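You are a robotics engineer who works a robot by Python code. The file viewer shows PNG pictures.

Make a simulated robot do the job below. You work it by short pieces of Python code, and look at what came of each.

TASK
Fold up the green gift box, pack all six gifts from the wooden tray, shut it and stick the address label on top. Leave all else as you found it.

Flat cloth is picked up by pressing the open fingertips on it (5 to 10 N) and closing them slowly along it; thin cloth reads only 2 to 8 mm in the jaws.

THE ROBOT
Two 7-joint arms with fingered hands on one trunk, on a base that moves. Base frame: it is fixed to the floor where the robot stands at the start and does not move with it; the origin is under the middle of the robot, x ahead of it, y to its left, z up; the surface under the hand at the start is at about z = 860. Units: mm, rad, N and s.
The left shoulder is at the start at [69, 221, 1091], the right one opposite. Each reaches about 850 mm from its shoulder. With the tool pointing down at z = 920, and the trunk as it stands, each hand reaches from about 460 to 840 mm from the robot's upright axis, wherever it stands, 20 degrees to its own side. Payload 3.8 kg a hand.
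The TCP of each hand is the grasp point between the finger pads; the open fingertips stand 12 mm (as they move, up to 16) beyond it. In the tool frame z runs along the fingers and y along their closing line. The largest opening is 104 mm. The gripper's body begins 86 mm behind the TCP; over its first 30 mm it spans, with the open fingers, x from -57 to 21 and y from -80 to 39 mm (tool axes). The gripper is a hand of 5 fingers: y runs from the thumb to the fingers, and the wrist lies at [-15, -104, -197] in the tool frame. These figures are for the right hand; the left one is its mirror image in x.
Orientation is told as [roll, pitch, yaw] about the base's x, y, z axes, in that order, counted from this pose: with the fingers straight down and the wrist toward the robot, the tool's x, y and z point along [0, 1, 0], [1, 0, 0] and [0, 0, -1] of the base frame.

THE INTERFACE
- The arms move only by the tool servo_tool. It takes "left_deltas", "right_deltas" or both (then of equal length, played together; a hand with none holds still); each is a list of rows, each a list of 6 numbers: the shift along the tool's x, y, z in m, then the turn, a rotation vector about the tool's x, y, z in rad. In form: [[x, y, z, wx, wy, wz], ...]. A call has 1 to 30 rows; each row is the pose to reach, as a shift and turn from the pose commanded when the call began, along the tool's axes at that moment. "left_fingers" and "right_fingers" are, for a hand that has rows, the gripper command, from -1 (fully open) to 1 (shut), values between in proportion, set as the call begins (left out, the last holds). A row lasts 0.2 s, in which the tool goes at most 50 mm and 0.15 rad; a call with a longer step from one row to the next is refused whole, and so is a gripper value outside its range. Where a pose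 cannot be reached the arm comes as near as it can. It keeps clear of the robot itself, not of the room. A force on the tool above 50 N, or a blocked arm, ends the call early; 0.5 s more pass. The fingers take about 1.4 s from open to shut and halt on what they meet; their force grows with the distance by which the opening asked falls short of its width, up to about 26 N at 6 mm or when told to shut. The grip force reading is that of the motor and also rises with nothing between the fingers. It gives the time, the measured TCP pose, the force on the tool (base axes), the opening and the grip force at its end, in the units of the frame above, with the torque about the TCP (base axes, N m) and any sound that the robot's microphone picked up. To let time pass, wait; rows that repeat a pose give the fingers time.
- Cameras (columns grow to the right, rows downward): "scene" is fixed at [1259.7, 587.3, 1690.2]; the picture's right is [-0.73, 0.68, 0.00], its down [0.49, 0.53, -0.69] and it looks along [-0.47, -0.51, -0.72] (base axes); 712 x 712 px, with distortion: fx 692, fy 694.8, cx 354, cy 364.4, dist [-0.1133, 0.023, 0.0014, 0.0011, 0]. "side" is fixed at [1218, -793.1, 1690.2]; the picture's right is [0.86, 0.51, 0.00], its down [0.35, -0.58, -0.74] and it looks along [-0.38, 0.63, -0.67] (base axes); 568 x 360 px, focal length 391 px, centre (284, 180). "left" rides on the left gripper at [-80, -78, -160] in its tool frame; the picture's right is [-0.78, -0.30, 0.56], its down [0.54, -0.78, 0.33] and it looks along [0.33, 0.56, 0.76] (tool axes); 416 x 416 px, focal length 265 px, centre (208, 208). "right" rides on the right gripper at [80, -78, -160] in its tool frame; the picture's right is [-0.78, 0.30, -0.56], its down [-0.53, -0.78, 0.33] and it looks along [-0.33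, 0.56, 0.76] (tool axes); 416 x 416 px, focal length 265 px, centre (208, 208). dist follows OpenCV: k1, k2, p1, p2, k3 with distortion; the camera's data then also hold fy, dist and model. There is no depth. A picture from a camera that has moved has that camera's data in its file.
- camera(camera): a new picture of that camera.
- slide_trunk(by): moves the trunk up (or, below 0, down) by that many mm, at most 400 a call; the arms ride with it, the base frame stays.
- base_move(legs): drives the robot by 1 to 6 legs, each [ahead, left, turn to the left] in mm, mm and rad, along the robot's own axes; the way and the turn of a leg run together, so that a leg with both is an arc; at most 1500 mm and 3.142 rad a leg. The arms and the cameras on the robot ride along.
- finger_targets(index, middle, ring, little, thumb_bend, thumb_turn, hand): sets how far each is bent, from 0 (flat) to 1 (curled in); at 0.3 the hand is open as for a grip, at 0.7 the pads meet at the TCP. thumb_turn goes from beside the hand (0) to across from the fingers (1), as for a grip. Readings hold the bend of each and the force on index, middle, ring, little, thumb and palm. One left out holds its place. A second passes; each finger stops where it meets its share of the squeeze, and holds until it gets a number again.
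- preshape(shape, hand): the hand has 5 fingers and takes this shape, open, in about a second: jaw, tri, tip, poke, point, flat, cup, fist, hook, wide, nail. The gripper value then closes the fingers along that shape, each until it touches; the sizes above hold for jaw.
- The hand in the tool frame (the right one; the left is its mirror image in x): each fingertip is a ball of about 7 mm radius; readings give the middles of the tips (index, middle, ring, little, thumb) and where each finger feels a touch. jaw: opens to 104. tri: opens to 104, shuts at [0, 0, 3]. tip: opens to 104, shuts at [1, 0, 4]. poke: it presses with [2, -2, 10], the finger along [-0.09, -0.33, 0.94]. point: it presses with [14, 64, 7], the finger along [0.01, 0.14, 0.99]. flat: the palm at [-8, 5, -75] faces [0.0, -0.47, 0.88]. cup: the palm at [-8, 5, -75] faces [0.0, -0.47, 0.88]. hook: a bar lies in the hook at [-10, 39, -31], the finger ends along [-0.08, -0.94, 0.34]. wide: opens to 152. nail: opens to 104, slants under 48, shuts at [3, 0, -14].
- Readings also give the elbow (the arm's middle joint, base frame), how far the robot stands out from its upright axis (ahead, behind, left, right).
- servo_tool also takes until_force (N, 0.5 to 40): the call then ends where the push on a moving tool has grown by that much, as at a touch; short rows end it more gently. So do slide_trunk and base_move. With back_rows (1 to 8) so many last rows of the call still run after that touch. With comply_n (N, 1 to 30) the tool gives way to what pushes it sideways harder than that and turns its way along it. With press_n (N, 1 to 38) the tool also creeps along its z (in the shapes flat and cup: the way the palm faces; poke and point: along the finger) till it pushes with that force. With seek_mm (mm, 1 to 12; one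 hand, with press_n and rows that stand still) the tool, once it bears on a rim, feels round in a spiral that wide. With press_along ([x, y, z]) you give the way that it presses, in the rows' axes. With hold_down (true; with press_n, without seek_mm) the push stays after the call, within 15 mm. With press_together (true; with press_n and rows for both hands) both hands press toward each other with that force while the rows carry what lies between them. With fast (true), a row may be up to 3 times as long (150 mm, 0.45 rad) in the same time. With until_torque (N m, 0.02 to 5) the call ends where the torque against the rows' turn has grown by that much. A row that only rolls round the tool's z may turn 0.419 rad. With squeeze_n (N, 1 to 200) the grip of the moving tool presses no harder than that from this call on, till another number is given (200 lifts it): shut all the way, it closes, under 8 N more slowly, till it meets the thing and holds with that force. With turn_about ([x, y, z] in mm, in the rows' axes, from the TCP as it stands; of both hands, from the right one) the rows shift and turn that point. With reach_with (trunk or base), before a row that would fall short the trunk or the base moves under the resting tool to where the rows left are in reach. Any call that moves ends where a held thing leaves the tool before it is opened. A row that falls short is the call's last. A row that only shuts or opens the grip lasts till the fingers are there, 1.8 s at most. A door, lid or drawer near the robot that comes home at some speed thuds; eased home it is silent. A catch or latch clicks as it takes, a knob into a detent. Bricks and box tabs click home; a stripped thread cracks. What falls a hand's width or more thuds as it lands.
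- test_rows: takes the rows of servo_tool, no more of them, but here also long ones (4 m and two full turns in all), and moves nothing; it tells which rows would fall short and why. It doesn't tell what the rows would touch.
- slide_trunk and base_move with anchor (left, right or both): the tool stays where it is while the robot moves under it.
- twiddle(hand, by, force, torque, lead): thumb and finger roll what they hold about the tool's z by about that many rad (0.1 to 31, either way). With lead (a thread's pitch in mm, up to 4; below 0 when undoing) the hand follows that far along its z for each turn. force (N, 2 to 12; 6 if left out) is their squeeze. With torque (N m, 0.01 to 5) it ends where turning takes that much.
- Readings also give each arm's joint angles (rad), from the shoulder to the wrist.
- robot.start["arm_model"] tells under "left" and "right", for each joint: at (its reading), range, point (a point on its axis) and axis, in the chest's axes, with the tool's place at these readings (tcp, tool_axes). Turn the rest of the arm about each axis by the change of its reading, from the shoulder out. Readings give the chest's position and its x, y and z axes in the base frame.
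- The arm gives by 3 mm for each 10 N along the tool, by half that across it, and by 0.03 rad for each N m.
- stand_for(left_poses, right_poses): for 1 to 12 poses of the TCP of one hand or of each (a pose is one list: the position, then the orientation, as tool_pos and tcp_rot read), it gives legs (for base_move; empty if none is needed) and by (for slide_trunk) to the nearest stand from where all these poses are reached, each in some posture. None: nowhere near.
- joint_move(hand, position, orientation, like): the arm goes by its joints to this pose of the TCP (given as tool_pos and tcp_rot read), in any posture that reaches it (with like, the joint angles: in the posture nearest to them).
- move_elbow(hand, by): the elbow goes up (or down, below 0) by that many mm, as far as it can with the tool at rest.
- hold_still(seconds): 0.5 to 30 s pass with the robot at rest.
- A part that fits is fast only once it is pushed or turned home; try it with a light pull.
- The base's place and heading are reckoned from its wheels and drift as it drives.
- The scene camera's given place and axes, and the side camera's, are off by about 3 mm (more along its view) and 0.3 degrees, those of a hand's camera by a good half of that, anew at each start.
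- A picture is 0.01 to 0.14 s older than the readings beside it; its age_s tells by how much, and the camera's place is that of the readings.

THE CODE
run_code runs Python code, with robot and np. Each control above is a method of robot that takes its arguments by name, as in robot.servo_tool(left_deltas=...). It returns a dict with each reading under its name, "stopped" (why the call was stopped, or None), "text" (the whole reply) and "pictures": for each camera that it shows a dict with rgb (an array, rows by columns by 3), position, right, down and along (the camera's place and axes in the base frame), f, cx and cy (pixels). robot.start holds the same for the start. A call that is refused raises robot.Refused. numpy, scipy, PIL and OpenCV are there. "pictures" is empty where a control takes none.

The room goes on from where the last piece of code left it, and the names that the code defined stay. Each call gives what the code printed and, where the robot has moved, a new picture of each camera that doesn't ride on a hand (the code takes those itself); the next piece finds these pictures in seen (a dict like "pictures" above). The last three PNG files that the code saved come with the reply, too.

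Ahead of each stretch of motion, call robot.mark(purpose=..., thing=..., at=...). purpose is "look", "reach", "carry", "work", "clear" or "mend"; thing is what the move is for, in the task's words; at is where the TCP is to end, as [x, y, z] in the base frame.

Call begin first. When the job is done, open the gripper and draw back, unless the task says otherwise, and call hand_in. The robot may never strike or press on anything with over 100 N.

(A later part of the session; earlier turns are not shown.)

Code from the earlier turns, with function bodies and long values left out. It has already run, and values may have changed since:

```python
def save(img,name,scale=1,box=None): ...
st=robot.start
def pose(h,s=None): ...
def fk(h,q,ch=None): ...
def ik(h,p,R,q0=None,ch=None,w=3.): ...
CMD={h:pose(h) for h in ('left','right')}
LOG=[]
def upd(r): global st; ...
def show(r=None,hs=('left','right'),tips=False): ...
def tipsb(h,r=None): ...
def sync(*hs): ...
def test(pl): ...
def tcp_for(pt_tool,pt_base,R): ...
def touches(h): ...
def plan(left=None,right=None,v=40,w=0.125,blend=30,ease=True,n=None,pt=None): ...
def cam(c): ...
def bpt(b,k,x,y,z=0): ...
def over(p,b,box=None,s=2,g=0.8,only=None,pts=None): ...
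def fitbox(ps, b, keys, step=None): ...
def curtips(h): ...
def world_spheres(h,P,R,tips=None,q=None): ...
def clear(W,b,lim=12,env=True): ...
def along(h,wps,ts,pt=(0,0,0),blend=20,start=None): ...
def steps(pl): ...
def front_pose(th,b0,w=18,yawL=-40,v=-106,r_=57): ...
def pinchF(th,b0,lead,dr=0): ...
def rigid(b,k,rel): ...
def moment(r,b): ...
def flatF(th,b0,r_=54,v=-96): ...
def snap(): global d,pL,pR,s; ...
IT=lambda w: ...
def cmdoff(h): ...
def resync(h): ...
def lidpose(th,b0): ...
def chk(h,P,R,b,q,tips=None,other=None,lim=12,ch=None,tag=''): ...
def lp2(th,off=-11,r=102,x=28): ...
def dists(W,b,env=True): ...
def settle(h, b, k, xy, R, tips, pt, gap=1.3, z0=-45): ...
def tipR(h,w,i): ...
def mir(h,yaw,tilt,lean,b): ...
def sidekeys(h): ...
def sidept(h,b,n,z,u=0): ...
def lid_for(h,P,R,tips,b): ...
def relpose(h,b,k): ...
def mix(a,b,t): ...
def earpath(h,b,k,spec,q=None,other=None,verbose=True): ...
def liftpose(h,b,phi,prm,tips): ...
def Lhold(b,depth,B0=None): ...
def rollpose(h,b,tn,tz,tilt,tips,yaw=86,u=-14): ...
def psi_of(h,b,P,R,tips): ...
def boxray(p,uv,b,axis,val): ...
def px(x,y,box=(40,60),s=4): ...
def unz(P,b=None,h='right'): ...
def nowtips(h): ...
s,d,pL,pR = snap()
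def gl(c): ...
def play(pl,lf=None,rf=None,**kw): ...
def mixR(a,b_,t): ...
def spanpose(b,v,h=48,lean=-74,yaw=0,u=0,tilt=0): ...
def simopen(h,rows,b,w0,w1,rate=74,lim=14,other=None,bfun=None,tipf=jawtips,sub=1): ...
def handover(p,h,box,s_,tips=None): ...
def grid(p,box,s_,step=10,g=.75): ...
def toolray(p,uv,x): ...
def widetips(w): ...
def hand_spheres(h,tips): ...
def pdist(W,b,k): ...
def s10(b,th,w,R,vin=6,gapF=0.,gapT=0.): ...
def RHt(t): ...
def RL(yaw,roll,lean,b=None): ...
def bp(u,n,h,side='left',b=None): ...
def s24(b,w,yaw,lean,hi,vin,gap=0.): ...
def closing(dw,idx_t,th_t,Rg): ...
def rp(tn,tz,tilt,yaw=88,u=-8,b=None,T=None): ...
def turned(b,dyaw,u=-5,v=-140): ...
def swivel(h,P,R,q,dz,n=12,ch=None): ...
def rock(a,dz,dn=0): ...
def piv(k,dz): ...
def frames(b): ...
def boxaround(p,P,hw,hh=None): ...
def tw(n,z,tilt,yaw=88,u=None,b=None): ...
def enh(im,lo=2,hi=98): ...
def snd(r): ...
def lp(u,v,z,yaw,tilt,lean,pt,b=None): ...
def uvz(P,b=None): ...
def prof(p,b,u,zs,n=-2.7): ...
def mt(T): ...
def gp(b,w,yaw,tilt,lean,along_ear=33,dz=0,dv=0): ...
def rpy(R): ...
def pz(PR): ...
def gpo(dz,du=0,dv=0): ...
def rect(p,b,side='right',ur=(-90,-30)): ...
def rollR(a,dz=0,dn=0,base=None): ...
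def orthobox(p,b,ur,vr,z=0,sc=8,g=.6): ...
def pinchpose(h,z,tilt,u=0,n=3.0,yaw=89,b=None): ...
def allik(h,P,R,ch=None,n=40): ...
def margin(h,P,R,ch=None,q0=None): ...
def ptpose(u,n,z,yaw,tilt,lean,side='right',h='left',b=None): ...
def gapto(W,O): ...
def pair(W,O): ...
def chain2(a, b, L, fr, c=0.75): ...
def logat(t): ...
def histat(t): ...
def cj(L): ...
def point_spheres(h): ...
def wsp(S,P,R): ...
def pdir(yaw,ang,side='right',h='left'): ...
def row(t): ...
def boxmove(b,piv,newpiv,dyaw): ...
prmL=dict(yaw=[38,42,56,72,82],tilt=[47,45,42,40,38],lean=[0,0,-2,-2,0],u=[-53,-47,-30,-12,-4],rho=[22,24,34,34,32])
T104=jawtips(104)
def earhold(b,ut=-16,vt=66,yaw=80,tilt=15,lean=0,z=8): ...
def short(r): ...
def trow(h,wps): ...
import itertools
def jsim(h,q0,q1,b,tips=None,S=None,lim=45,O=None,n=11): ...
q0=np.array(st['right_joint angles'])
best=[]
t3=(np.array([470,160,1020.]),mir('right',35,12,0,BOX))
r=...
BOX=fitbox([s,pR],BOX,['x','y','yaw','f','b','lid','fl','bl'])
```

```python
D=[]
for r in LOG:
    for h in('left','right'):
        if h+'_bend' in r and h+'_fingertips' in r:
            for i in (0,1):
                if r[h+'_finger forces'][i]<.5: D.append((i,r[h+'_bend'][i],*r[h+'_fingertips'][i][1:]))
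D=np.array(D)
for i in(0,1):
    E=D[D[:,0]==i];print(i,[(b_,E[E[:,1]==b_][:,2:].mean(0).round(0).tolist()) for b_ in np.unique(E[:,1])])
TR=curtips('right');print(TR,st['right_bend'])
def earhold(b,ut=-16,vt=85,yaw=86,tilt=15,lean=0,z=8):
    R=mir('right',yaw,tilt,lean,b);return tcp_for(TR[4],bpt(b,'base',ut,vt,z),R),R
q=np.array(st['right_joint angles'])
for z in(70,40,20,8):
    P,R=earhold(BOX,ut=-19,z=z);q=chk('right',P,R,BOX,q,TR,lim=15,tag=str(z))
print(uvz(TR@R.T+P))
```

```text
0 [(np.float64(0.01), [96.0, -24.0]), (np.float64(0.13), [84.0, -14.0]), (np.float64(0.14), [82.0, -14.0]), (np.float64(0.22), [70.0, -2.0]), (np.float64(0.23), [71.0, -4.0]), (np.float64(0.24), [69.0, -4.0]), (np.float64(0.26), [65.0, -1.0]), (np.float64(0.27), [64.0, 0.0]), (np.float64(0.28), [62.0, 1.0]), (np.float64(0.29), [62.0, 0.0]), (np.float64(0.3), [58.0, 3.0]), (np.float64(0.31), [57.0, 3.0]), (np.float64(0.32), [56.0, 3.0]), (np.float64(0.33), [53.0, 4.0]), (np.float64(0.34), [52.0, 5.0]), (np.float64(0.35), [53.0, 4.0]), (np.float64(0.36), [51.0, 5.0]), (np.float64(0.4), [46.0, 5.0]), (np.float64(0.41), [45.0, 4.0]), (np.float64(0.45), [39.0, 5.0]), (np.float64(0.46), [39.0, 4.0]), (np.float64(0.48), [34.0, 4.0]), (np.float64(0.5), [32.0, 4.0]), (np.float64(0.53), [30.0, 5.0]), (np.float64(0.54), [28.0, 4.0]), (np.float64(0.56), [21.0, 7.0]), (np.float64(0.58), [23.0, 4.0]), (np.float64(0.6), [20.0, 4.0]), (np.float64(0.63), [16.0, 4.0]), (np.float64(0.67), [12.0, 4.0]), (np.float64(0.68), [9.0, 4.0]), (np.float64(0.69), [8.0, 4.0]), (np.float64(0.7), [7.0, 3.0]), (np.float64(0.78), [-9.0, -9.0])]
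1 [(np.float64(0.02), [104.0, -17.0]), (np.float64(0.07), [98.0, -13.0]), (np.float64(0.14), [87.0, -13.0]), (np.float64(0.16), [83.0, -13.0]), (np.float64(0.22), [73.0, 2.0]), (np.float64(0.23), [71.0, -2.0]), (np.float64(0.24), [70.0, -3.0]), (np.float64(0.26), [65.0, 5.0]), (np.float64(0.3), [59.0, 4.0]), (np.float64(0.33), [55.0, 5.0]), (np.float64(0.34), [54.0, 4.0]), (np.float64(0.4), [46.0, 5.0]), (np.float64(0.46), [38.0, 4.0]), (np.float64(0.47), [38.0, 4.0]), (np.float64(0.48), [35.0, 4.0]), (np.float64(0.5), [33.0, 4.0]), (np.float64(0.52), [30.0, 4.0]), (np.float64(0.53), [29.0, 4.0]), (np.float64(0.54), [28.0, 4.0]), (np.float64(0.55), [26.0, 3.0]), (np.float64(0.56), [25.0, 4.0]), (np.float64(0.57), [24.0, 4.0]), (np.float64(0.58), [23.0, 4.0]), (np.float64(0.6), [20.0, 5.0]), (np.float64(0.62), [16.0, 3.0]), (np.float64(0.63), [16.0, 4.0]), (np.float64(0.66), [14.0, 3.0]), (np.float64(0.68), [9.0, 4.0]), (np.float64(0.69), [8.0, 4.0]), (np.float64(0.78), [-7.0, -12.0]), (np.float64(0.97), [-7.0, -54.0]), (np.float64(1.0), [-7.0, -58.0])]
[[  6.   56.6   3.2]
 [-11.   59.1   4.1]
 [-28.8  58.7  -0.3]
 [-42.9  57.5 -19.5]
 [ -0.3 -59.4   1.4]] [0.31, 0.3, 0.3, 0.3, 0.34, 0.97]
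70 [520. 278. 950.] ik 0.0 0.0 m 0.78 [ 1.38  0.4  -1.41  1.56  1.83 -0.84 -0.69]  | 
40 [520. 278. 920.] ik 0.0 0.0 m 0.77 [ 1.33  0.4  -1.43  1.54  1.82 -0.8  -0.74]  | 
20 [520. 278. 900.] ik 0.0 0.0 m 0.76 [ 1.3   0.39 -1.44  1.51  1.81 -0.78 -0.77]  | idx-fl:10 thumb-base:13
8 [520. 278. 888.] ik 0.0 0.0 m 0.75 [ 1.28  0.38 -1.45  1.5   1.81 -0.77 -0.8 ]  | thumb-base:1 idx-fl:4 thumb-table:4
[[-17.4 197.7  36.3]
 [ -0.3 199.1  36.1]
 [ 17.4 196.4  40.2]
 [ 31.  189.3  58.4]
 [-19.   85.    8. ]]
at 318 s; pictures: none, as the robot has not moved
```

```python
EH=dict(ut=-26,vt=83,yaw=86,tilt=15)
LP={phi:liftpose('left',dict(BOX,fl=95,bl=95),phi,prmL,T104)[1:3] for phi in(0,10,20,35,45,55,70,90)}
pl=plan(right=[earhold(BOX,**dict(EH,vt=70,yaw=78),z=100),earhold(BOX,**EH,z=55),earhold(BOX,**EH,z=12)],blend=25)
pl['right']+=[earhold(BOX,**EH,z=7.5),earhold(BOX,**EH,z=5)];n=len(pl['right'])
pl['left']=plan(left=[(np.array([400,405,764.]),LP[0][1]),(LP[0][0]+[-3,1,-11],LP[0][1])],n=n,blend=15)['left']
for h,T in(('right',TR),('left',T104)):
    print([ (clear(world_spheres(h,*p,T),BOX,16)) for p in pl[h]])
r=test(pl)
if 'every row' in r['text']:
    r=play(pl);show(r);touches('right');snap();print(uvz(tipsb('right')))
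    save(np.hstack([over(pL,BOX,s=2),over(pR,BOX,s=2)]),'b.png');save(over(s,BOX,(480,250,700,490),4),'a.png')
```

```text
['', '', '', '', '', '', '', '', 'idx-fl:12', 'idx-fl:5 thumb-base:5 thumb-table:8', 'thumb-base:0 idx-fl:3 thumb-table:3', 'thumb-base:-2 thumb-table:1 idx-fl:2 lit-bl:15']
['', '', '', '', '', '', '', '', '', 'ring-il:15', 'ring-il:13 mid-il:15', 'ring-il:12 mid-il:14']
12 rows: every row is in reach
left fingertips at the last pose, as now bent (base frame): [[459.0, 358.0, 810.0], [468.0, 372.0, 809.0], [474.0, 387.0, 812.0], [469.0, 409.0, 823.0], [392.0, 405.0, 724.0]]
right fingertips at the last pose, as now bent (base frame): [[505.0, 331.0, 897.0], [522.0, 334.0, 897.0], [539.0, 334.0, 901.0], [554.0, 328.0, 919.0], [517.0, 218.0, 869.0]]
t 322.9 stopped None | sound []
  left pos [426.0, 384.2, 768.9] rot [0.003, -0.822, -0.543] F [0.1, -0.2, -1.2] w 100.8 ff [0.0, 0.0, 0.0, 0.0, 0.1, 0.0] q [ 0.98  1.32 -2.14  1.9   1.38  1.02 -0.4 ] elb [ 175.  650. 1116.]
  right pos [513.2, 277.0, 887.1] rot [-0.009, -0.26, 1.626] F [0.0, 0.4, 4.8] w 97.2 ff [0.1, 0.0, 0.1, 0.0, 4.9, 0.1] q [ 1.38  0.4  -1.59  1.53  1.92 -0.67 -0.82] elb [ 374. -161. 1106.]
touch raw [None, None, None, None, [3.3, -66.9, 7.3]]
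  finger 4 base [513.4 214.1 862.8] from tip (tool) [ 3.6 -7.5  5.9] d 10.2
[[-24.9 197.3  35.5]
 [ -7.7 198.8  35.4]
 [  9.9 196.   39.7]
 [ 23.4 189.   58.1]
 [-26.1  84.6   7.5]]
at 326 s; pictures: scene, side, b.png, a.png
```

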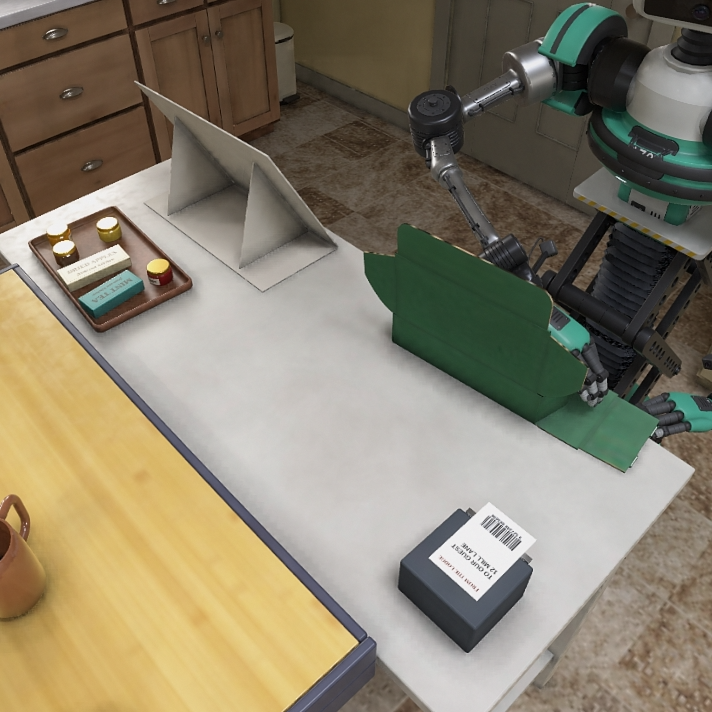

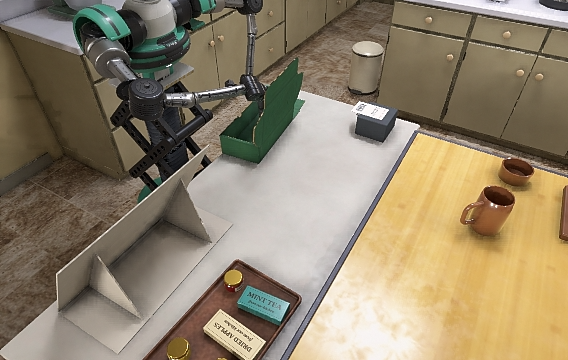

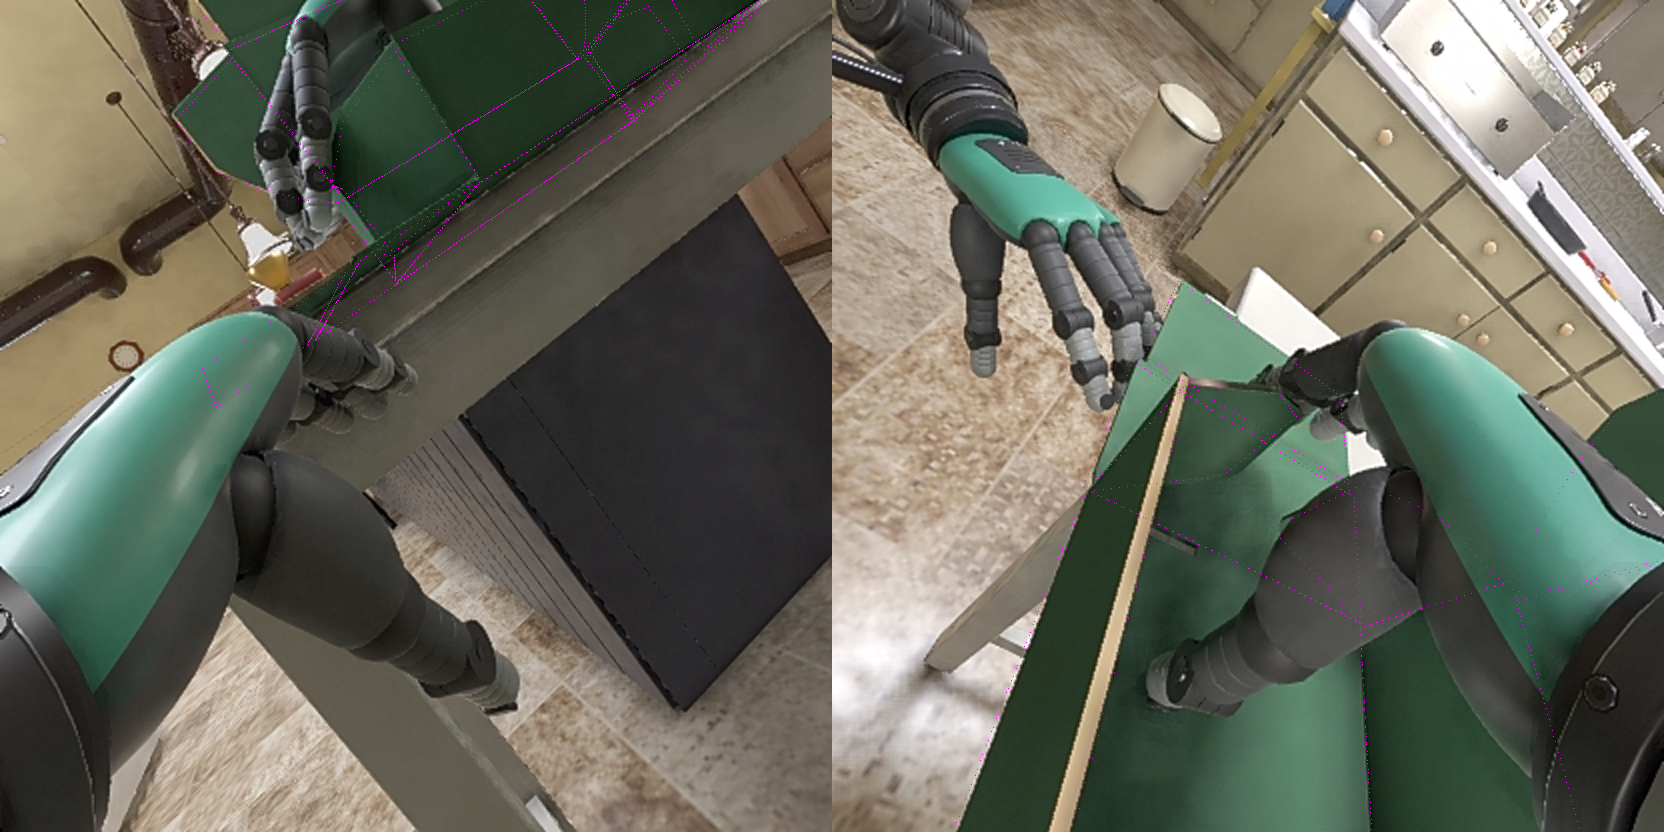

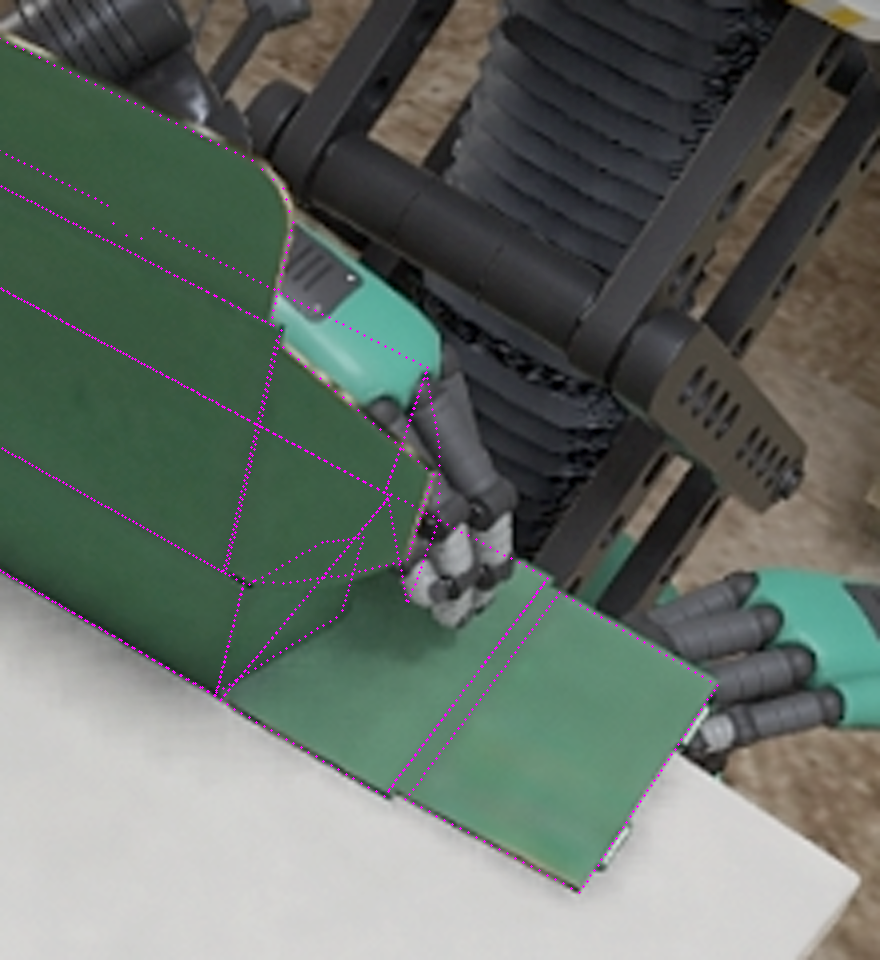

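```python
robot.mark(purpose='work',thing='green gift box, left ears',at=pose('right')[0].round().tolist())
r=upd(robot.finger_targets(index=.75,middle=.75,ring=.75,little=.75,hand='right'));show(r,hs=('right',));print(r['right_bend']);touches('right');snap();print(uvz(tipsb('right')))
BOX=fitbox([s,pL,pR],dict(BOX,fl=92,bl=92),['x','y','yaw','f','b','fl','bl'])
save(np.hstack([over(pL,BOX,s=2),over(pR,BOX,s=2)]),'b.png');save(over(s,BOX,(480,250,700,490),4),'a.png')
```

```text
t 327.6 stopped None | sound []
  right pos [513.8, 275.7, 886.5] rot [-0.008, -0.256, 1.625] F [-0.1, -1.6, 4.8] w 49.3 ff [0.4, 0.0, 0.0, 0.5, 5.6, 0.0] q [ 1.38  0.4  -1.59  1.52  1.91 -0.68 -0.81] elb [ 375. -158. 1107.]
[0.69, 0.69, 0.71, 0.68, 0.38, 0.99]
touch raw [[4.7, 1.1, 2.3], None, None, [-45.4, 3.5, -11.9], [3.1, -62.7, 7.5]]
  finger 0 base [509.  277.1 884.5] from tip (tool) [-1.1 -6.2 -1.5] d 6.5
  finger 3 base [559.  278.4 899.2] from tip (tool) [-0.2 -6.4 -0.6] d 6.4
  finger 4 base [513.9 216.9 863.3] from tip (tool) [ 3.2 -5.   5.5] d 8.1
[[-27.4 148.6  21.6]
 [-10.7 150.4  26.8]
 [  5.1 143.9  31.1]
 [ 23.3 143.7  37.3]
 [-25.8  85.    7. ]]
{'x': 554.1, 'y': 140.5, 'yaw': 7.1, 'f': 91.8, 'b': 85.3, 'fl': 94.8, 'bl': 85.7} 8309
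at 329 s; pictures: scene, side, b.png, a.png
```

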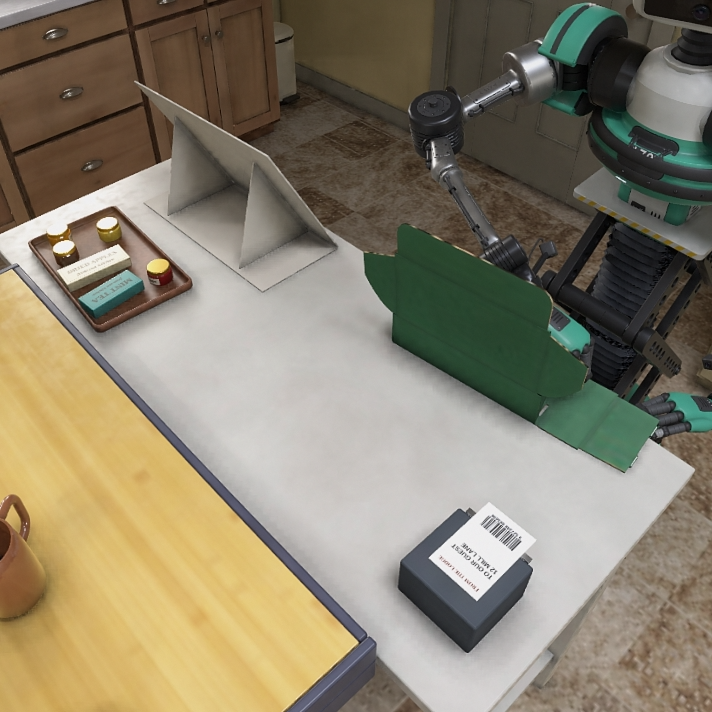

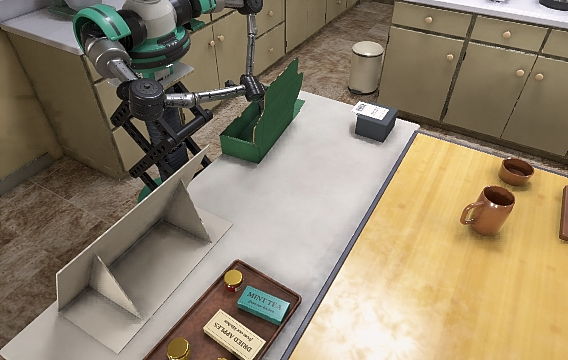

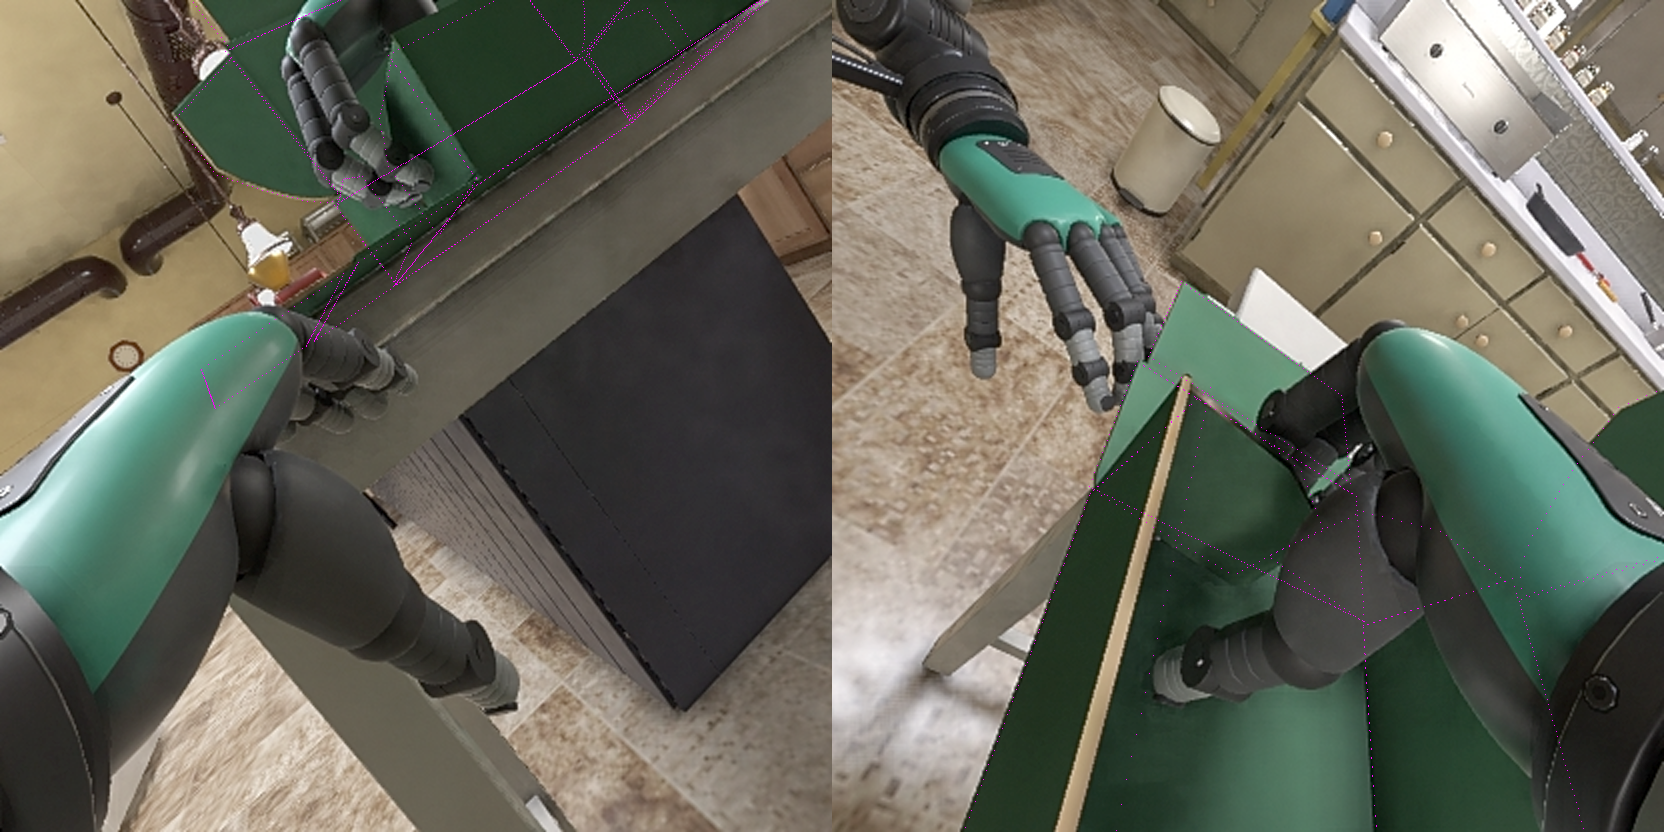

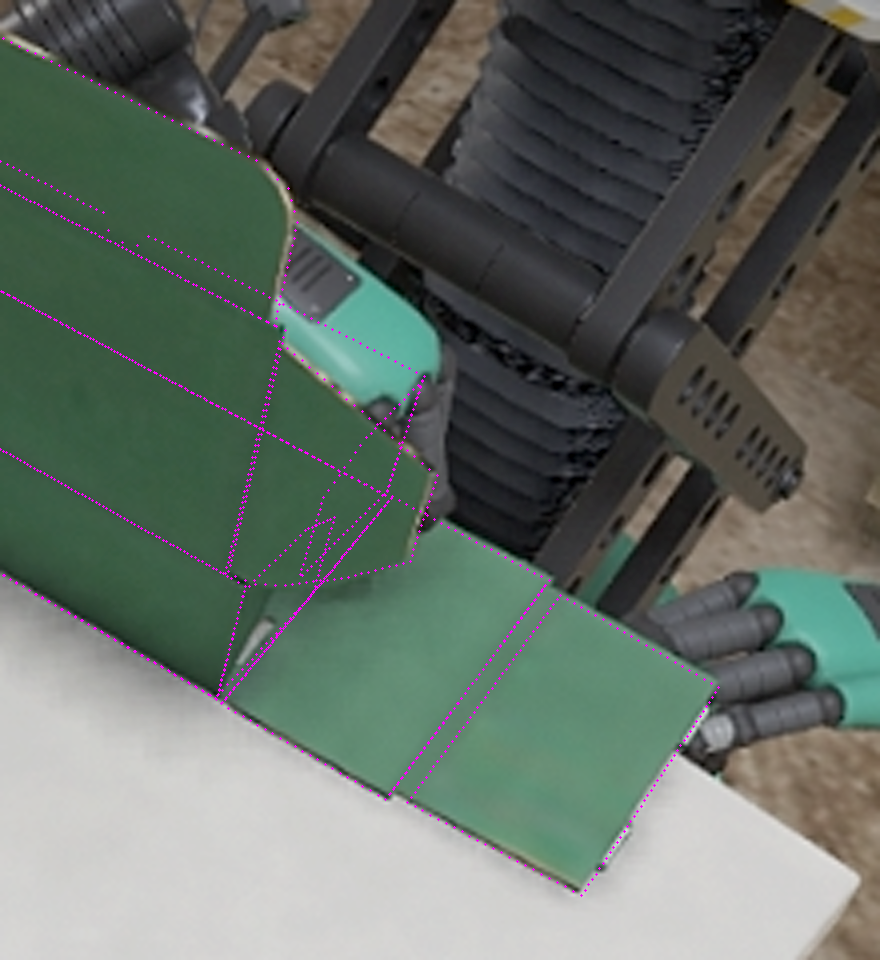

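```python
BOX.update(x=552.9,y=139.3,yaw=7.0,f=89,b=85,fl=97,bl=100)
TRc=curtips('right');TRc[:4,1]-=10;TRc[:4,2]-=8
for a in(45,52,60):print(a,clear(world_spheres('right',*pose('right'),TRc),dict(BOX,ol=a),15))
LP={phi:liftpose('left',BOX,phi,prmL,T104)[1:3] for phi in(0,10,20,28,35,45,53)}
pl=plan(left=[LP[k] for k in LP],v=22,blend=10);print(len(pl['left']))
O=world_spheres('right',*pose('right'),TRc)
print([(round(dists(world_spheres('left',*p,T104),BOX)['table'].min()),round(gapto(world_spheres('left',*p,T104),O))) for p in pl['left']])
r=test(pl)
if 'every row' in r['text']:
    robot.mark(purpose='work',thing='green gift box, left side wall',at=pl['left'][-1][0].round().tolist())
    r=play(pl);show(r);touches('left');print(r['right_bend'],uvz(tipsb('right')));snap()
    BOX=fitbox([s,pL],dict(BOX,ol=52),['x','y','yaw','ol','sl','il'])
    save(np.hstack([over(pL,BOX,s=2),over(pR,BOX,s=2)]),'b.png');save(over(s,BOX,(480,250,700,490),4),'a.png')
```

```text
45 lit-bl:-5 idx-fl:-4 ring-bl:-1 mid-fl:0 thumb-base:0 thumb-table:2 ring-fl:4 mid-ol:7 mid-sl:13
52 lit-bl:-5 idx-fl:-4 ring-bl:-1 mid-fl:0 thumb-base:0 mid-ol:2 thumb-table:2 ring-fl:4 mid-sl:5
60 lit-bl:-5 mid-ol:-5 mid-sl:-5 idx-fl:-4 ring-bl:-1 mid-fl:0 thumb-base:0 mid-il:1 ring-ol:2
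9
[(15, 104), (13, 98), (10, 90), (12, 81), (26, 71), (42, 59), (59, 49), (52, 42), (49, 39)]
9 rows: every row is in reach
left fingertips at the last pose, as now bent (base frame): [[487.0, 347.0, 941.0], [502.0, 357.0, 941.0], [513.0, 368.0, 945.0], [517.0, 389.0, 958.0], [442.0, 425.0, 864.0]]
t 331.0 stopped stopped in row 8 (right hand): the held thing left the tool; the commanded pose is now the measured one | sound []
  left pos [450.9, 401.4, 875.3] rot [0.046, -0.747, -0.834] F [0.2, 1.0, -0.3] w 101.8 ff [0.0, 0.5, 0.0, 0.1, 0.0, 0.0] q [ 1.15  1.67 -1.9   2.08  0.74  0.59  0.25] elb [ 104.  667. 1177.]
  right pos [514.3, 275.9, 885.2] rot [-0.009, -0.255, 1.627] F [-0.7, 0.2, 1.8] w 36.1 ff [0.6, 0.0, 0.0, 0.1, 1.2, 0.1] q [ 1.38  0.4  -1.59  1.52  1.91 -0.68 -0.82] elb [ 377. -156. 1104.]
touch raw [None, [5.7, 69.9, -39.1], None, None, None]
  finger 1 base [470.3 385.8 951.6] from tip (tool) [ -5.3  10.2 -43.2] d 44.7
[0.75, 0.75, 0.75, 0.75, 0.38, 1.0] [[-26.4 135.1  24.1]
 [-11.9 135.9  26.7]
 [  3.6 131.7  30.3]
 [ 15.4 132.4  40.7]
 [-24.2  85.8   7.5]]
{'x': 552.1, 'y': 133.9, 'yaw': 5.6, 'ol': 30.3, 'sl': 0.5, 'il': 16.4} 2850
at 331 s; pictures: scene, side, b.png, a.png
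```

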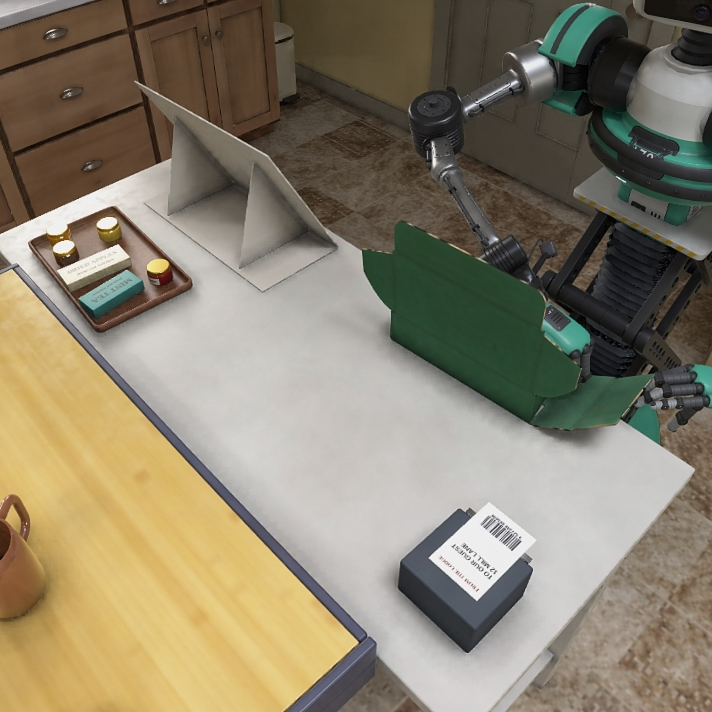

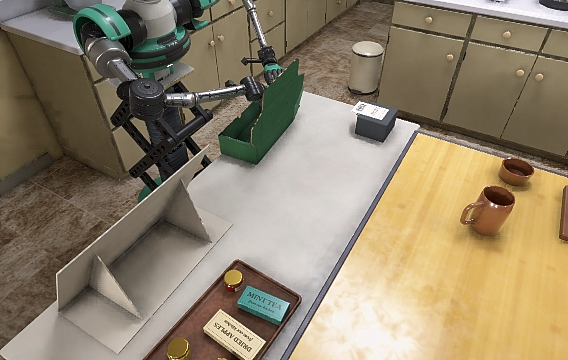

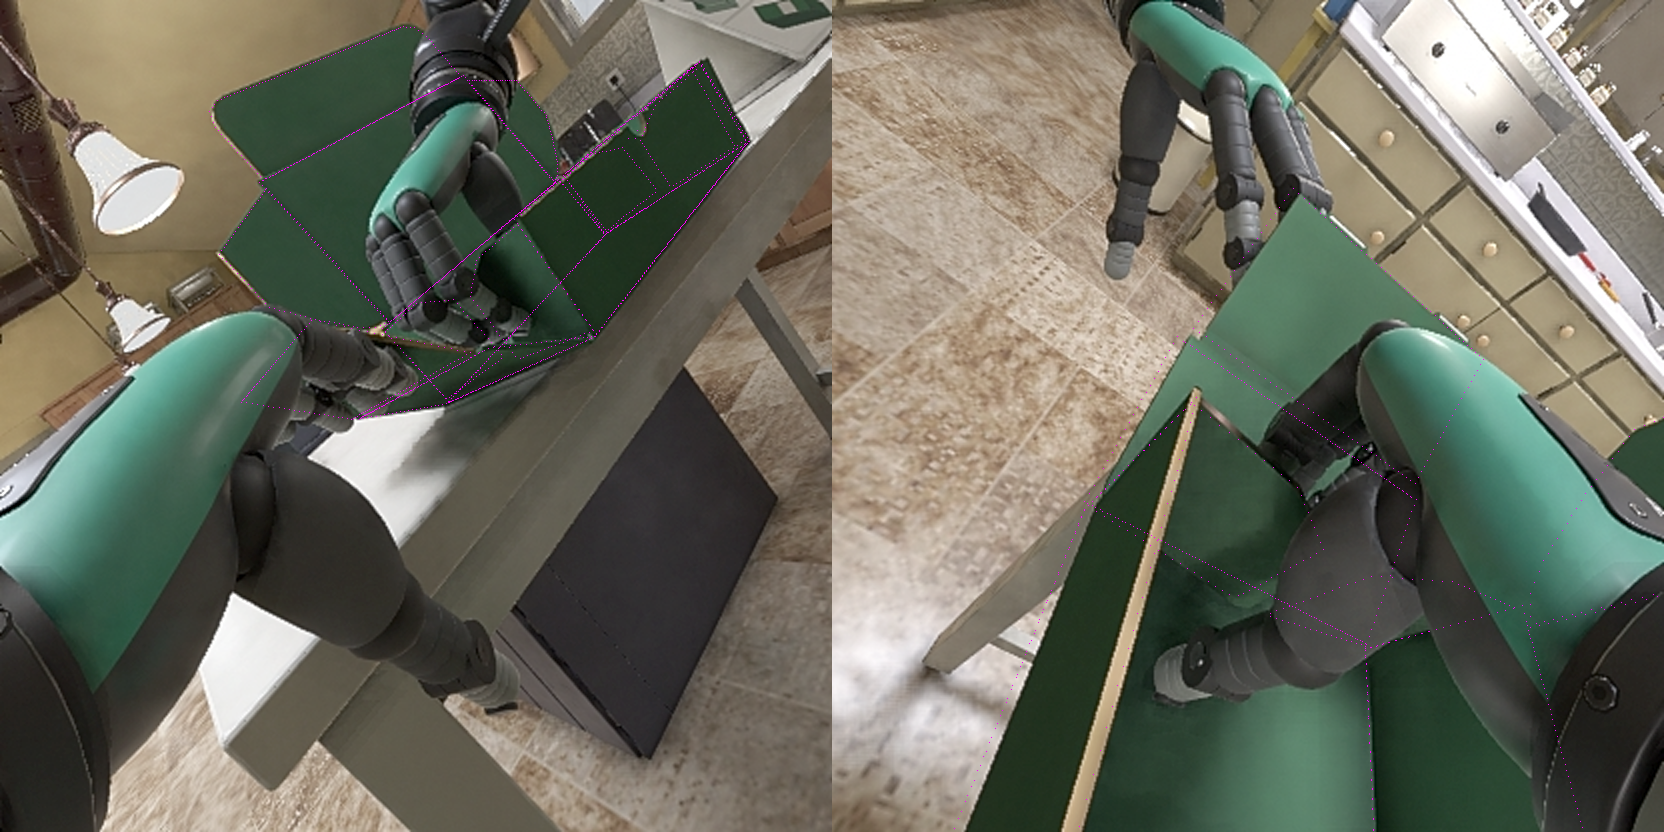

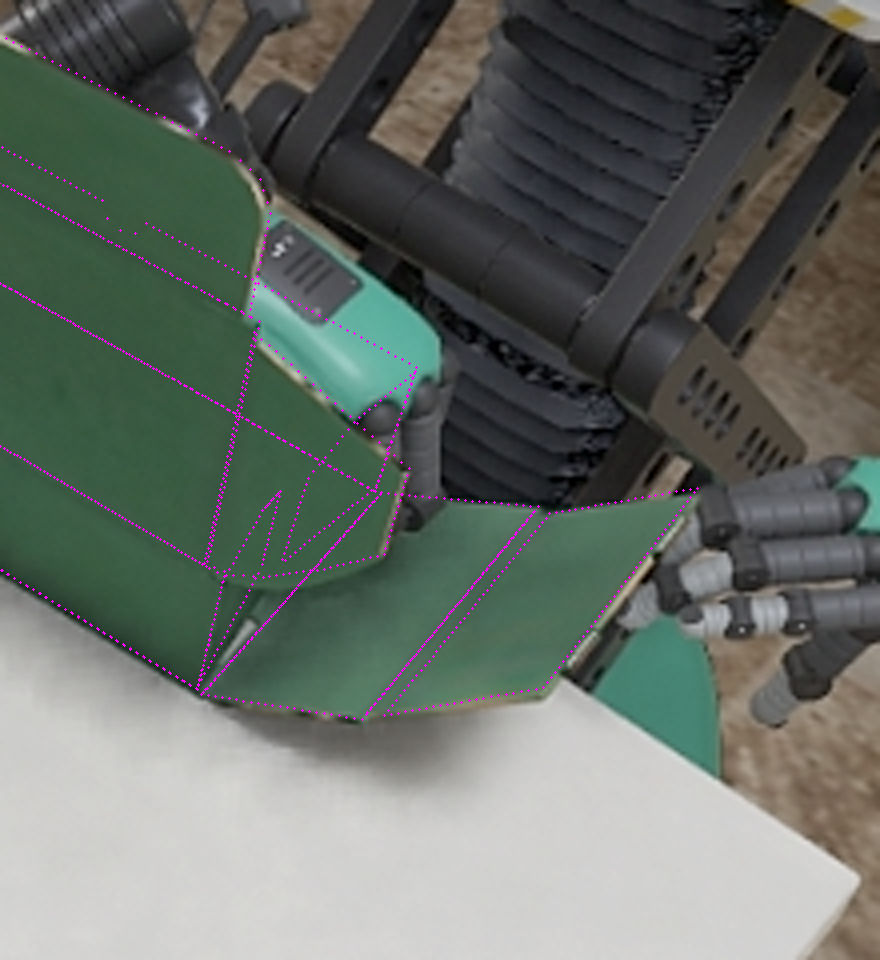

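```python
print(resync('left'),resync('right'))
BOX.update(sl=8,il=8)
TRc=curtips('right');O=world_spheres('right',*pose('right'),TRc)
for a in(45,50,55,60):print(a,clear(O,dict(BOX,ol=a,sl=11,il=11,fl=120,bl=120),8))
TL=curtips('left');print(chk('left',*pose('left'),BOX,np.array(st['left_joint angles']),TL))
q=np.array(st['left_joint angles'])
def lift2(phi,psi,yaw,tilt,u,rho,lean=0,b=None):
    b=dict(b or BOX,ol=phi,sl=psi/2,il=psi/2);R=mir('left',yaw,tilt,lean,b)
    P,nm,c_=settle('left',b,'il',(rho,-u),R,TL,TL[1]*[-1,1,1],z0=-45);return b,P,R,nm,c_
for a in [(40,18,58,42,-28,28),(50,20,68,40,-16,26),(55,22,72,40,-12,26)]:
    b_,P,R,nm,c_=lift2(*a);q=chk('left',P,R,b_,q,TL,other=O,tag=f'{a} {nm}{c_}')
```

```text
[-0.1 -0.2 -1.1] [ 0.1 -0.1  0.4]
45 thumb-base:0 mid-ol:3 thumb-table:3 thumb-fl:6
50 mid-ol:0 thumb-base:0 thumb-table:3 mid-sl:5 ring-ol:5 thumb-fl:6 mid-il:8
55 mid-ol:-3 mid-sl:0 thumb-base:0 ring-ol:2 thumb-table:3 mid-il:4 idx-ol:5 ring-sl:5 thumb-fl:6
60 mid-ol:-8 mid-sl:-5 ring-ol:-2 mid-il:0 ring-sl:0 thumb-base:0 idx-ol:2 thumb-table:3 ring-il:4
 [451. 401. 875.] ik 0.0 0.0 m 0.4 [ 1.15  1.67 -1.9   2.08  0.73  0.59  0.25]  | mid-il:-1 idx-il:6 ring-il:11
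[ 1.15  1.67 -1.9   2.08  0.73  0.59  0.25]
(40, 18, 58, 42, -28, 28) mid[ 45.  31. -12.] [465. 388. 892.] ik 0.0 0.0 m 0.44 [ 1.17  1.64 -1.81  2.04  0.47  0.58  0.58] gap 41 | idx-il:1 mid-il:1 ring-il:11
(50, 20, 68, 40, -16, 26) idx[ 23.  32. -10.] [483. 381. 907.] ik 0.0 0.0 m 0.56 [ 1.26  1.55 -1.75  1.93  0.11  0.67  0.96] gap 28 | idx-il:1 mid-il:3
(55, 22, 72, 40, -12, 26) idx[ 24.  29. -10.] [491. 375. 914.] ik 0.0 0.0 m 0.61 [ 1.29  1.5  -1.74  1.88  0.04  0.73  1.05] gap 21 | idx-il:1 mid-il:4 ring-il:11
at 331 s; pictures: scene, side
```

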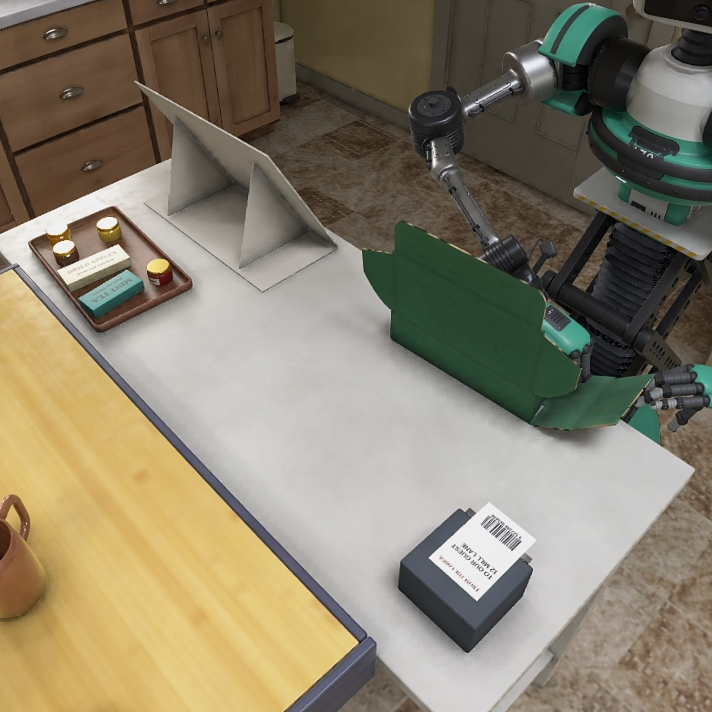

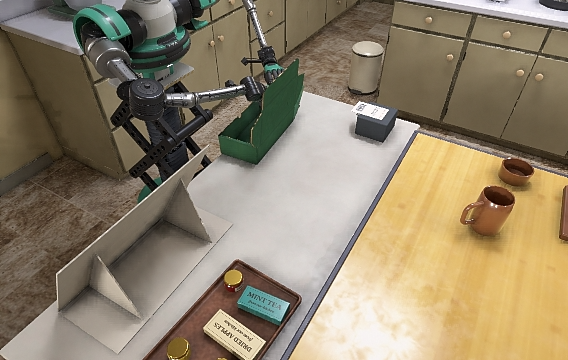

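```python
w1=lift2(40,18,58,42,-28,28)[1:3];w2=lift2(49,20,67,40,-17,26)[1:3]
pl=plan(left=[w1,w2],n=5,blend=10);P,R=CMD['right'];pl['right']=[(P+[0,0,-4],R)]*5
pl['left']=[CMD['left']]+pl['left'];pl['right']+=[pl['right'][-1]]
robot.mark(purpose='work',thing='green gift box, left side wall',at=w2[0].round().tolist())
r=play(pl);show(r);touches('left');touches('right');snap()
BOX=fitbox([s,pL],dict(BOX,ol=48,sl=10,il=10),['x','y','yaw','ol','il'])
save(np.hstack([over(pL,BOX,s=2),over(pR,BOX,s=2)]),'b.png');save(over(s,BOX,(480,250,700,490),4),'a.png')
```

```text
t 332.9 stopped None | sound []
  left pos [481.7, 381.9, 906.2] rot [-0.001, -0.694, -1.071] F [-0.1, 0.9, -1.3] w 101.9 ff [1.2, 0.0, 0.1, 0.0, 0.0, 0.1] q [ 1.19  1.56 -1.69  1.94  0.12  0.65  0.96] elb [ 138.  664. 1170.]
  right pos [514.0, 275.4, 884.7] rot [-0.011, -0.249, 1.626] F [-0.1, 1.5, 7.6] w 35.8 ff [0.4, 0.0, 0.1, 0.3, 7.5, 0.0] q [ 1.38  0.4  -1.6   1.52  1.9  -0.68 -0.81] elb [ 376. -156. 1107.]
touch raw [[-9.5, 64.6, 8.3], None, None, None, None]
  finger 0 base [499.7 329.1 941.1] from tip (tool) [-4.4  6.6  5.1] d 9.4
touch raw [[6.0, -11.6, -7.2], None, None, None, [-5.9, -62.8, 6.4]]
  finger 0 base [508.6 262.1 888.8] from tip (tool) [ 1.4 -5.3 -1.8] d 5.8
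  finger 4 base [523.2 216.5 863.1] from tip (tool) [-3.6 -6.3  5.4] d 9.0
{'x': 552.9, 'y': 133.8, 'yaw': 5.9, 'ol': 50.7, 'il': 4.1} 3312
at 333 s; pictures: scene, side, b.png, a.png
```

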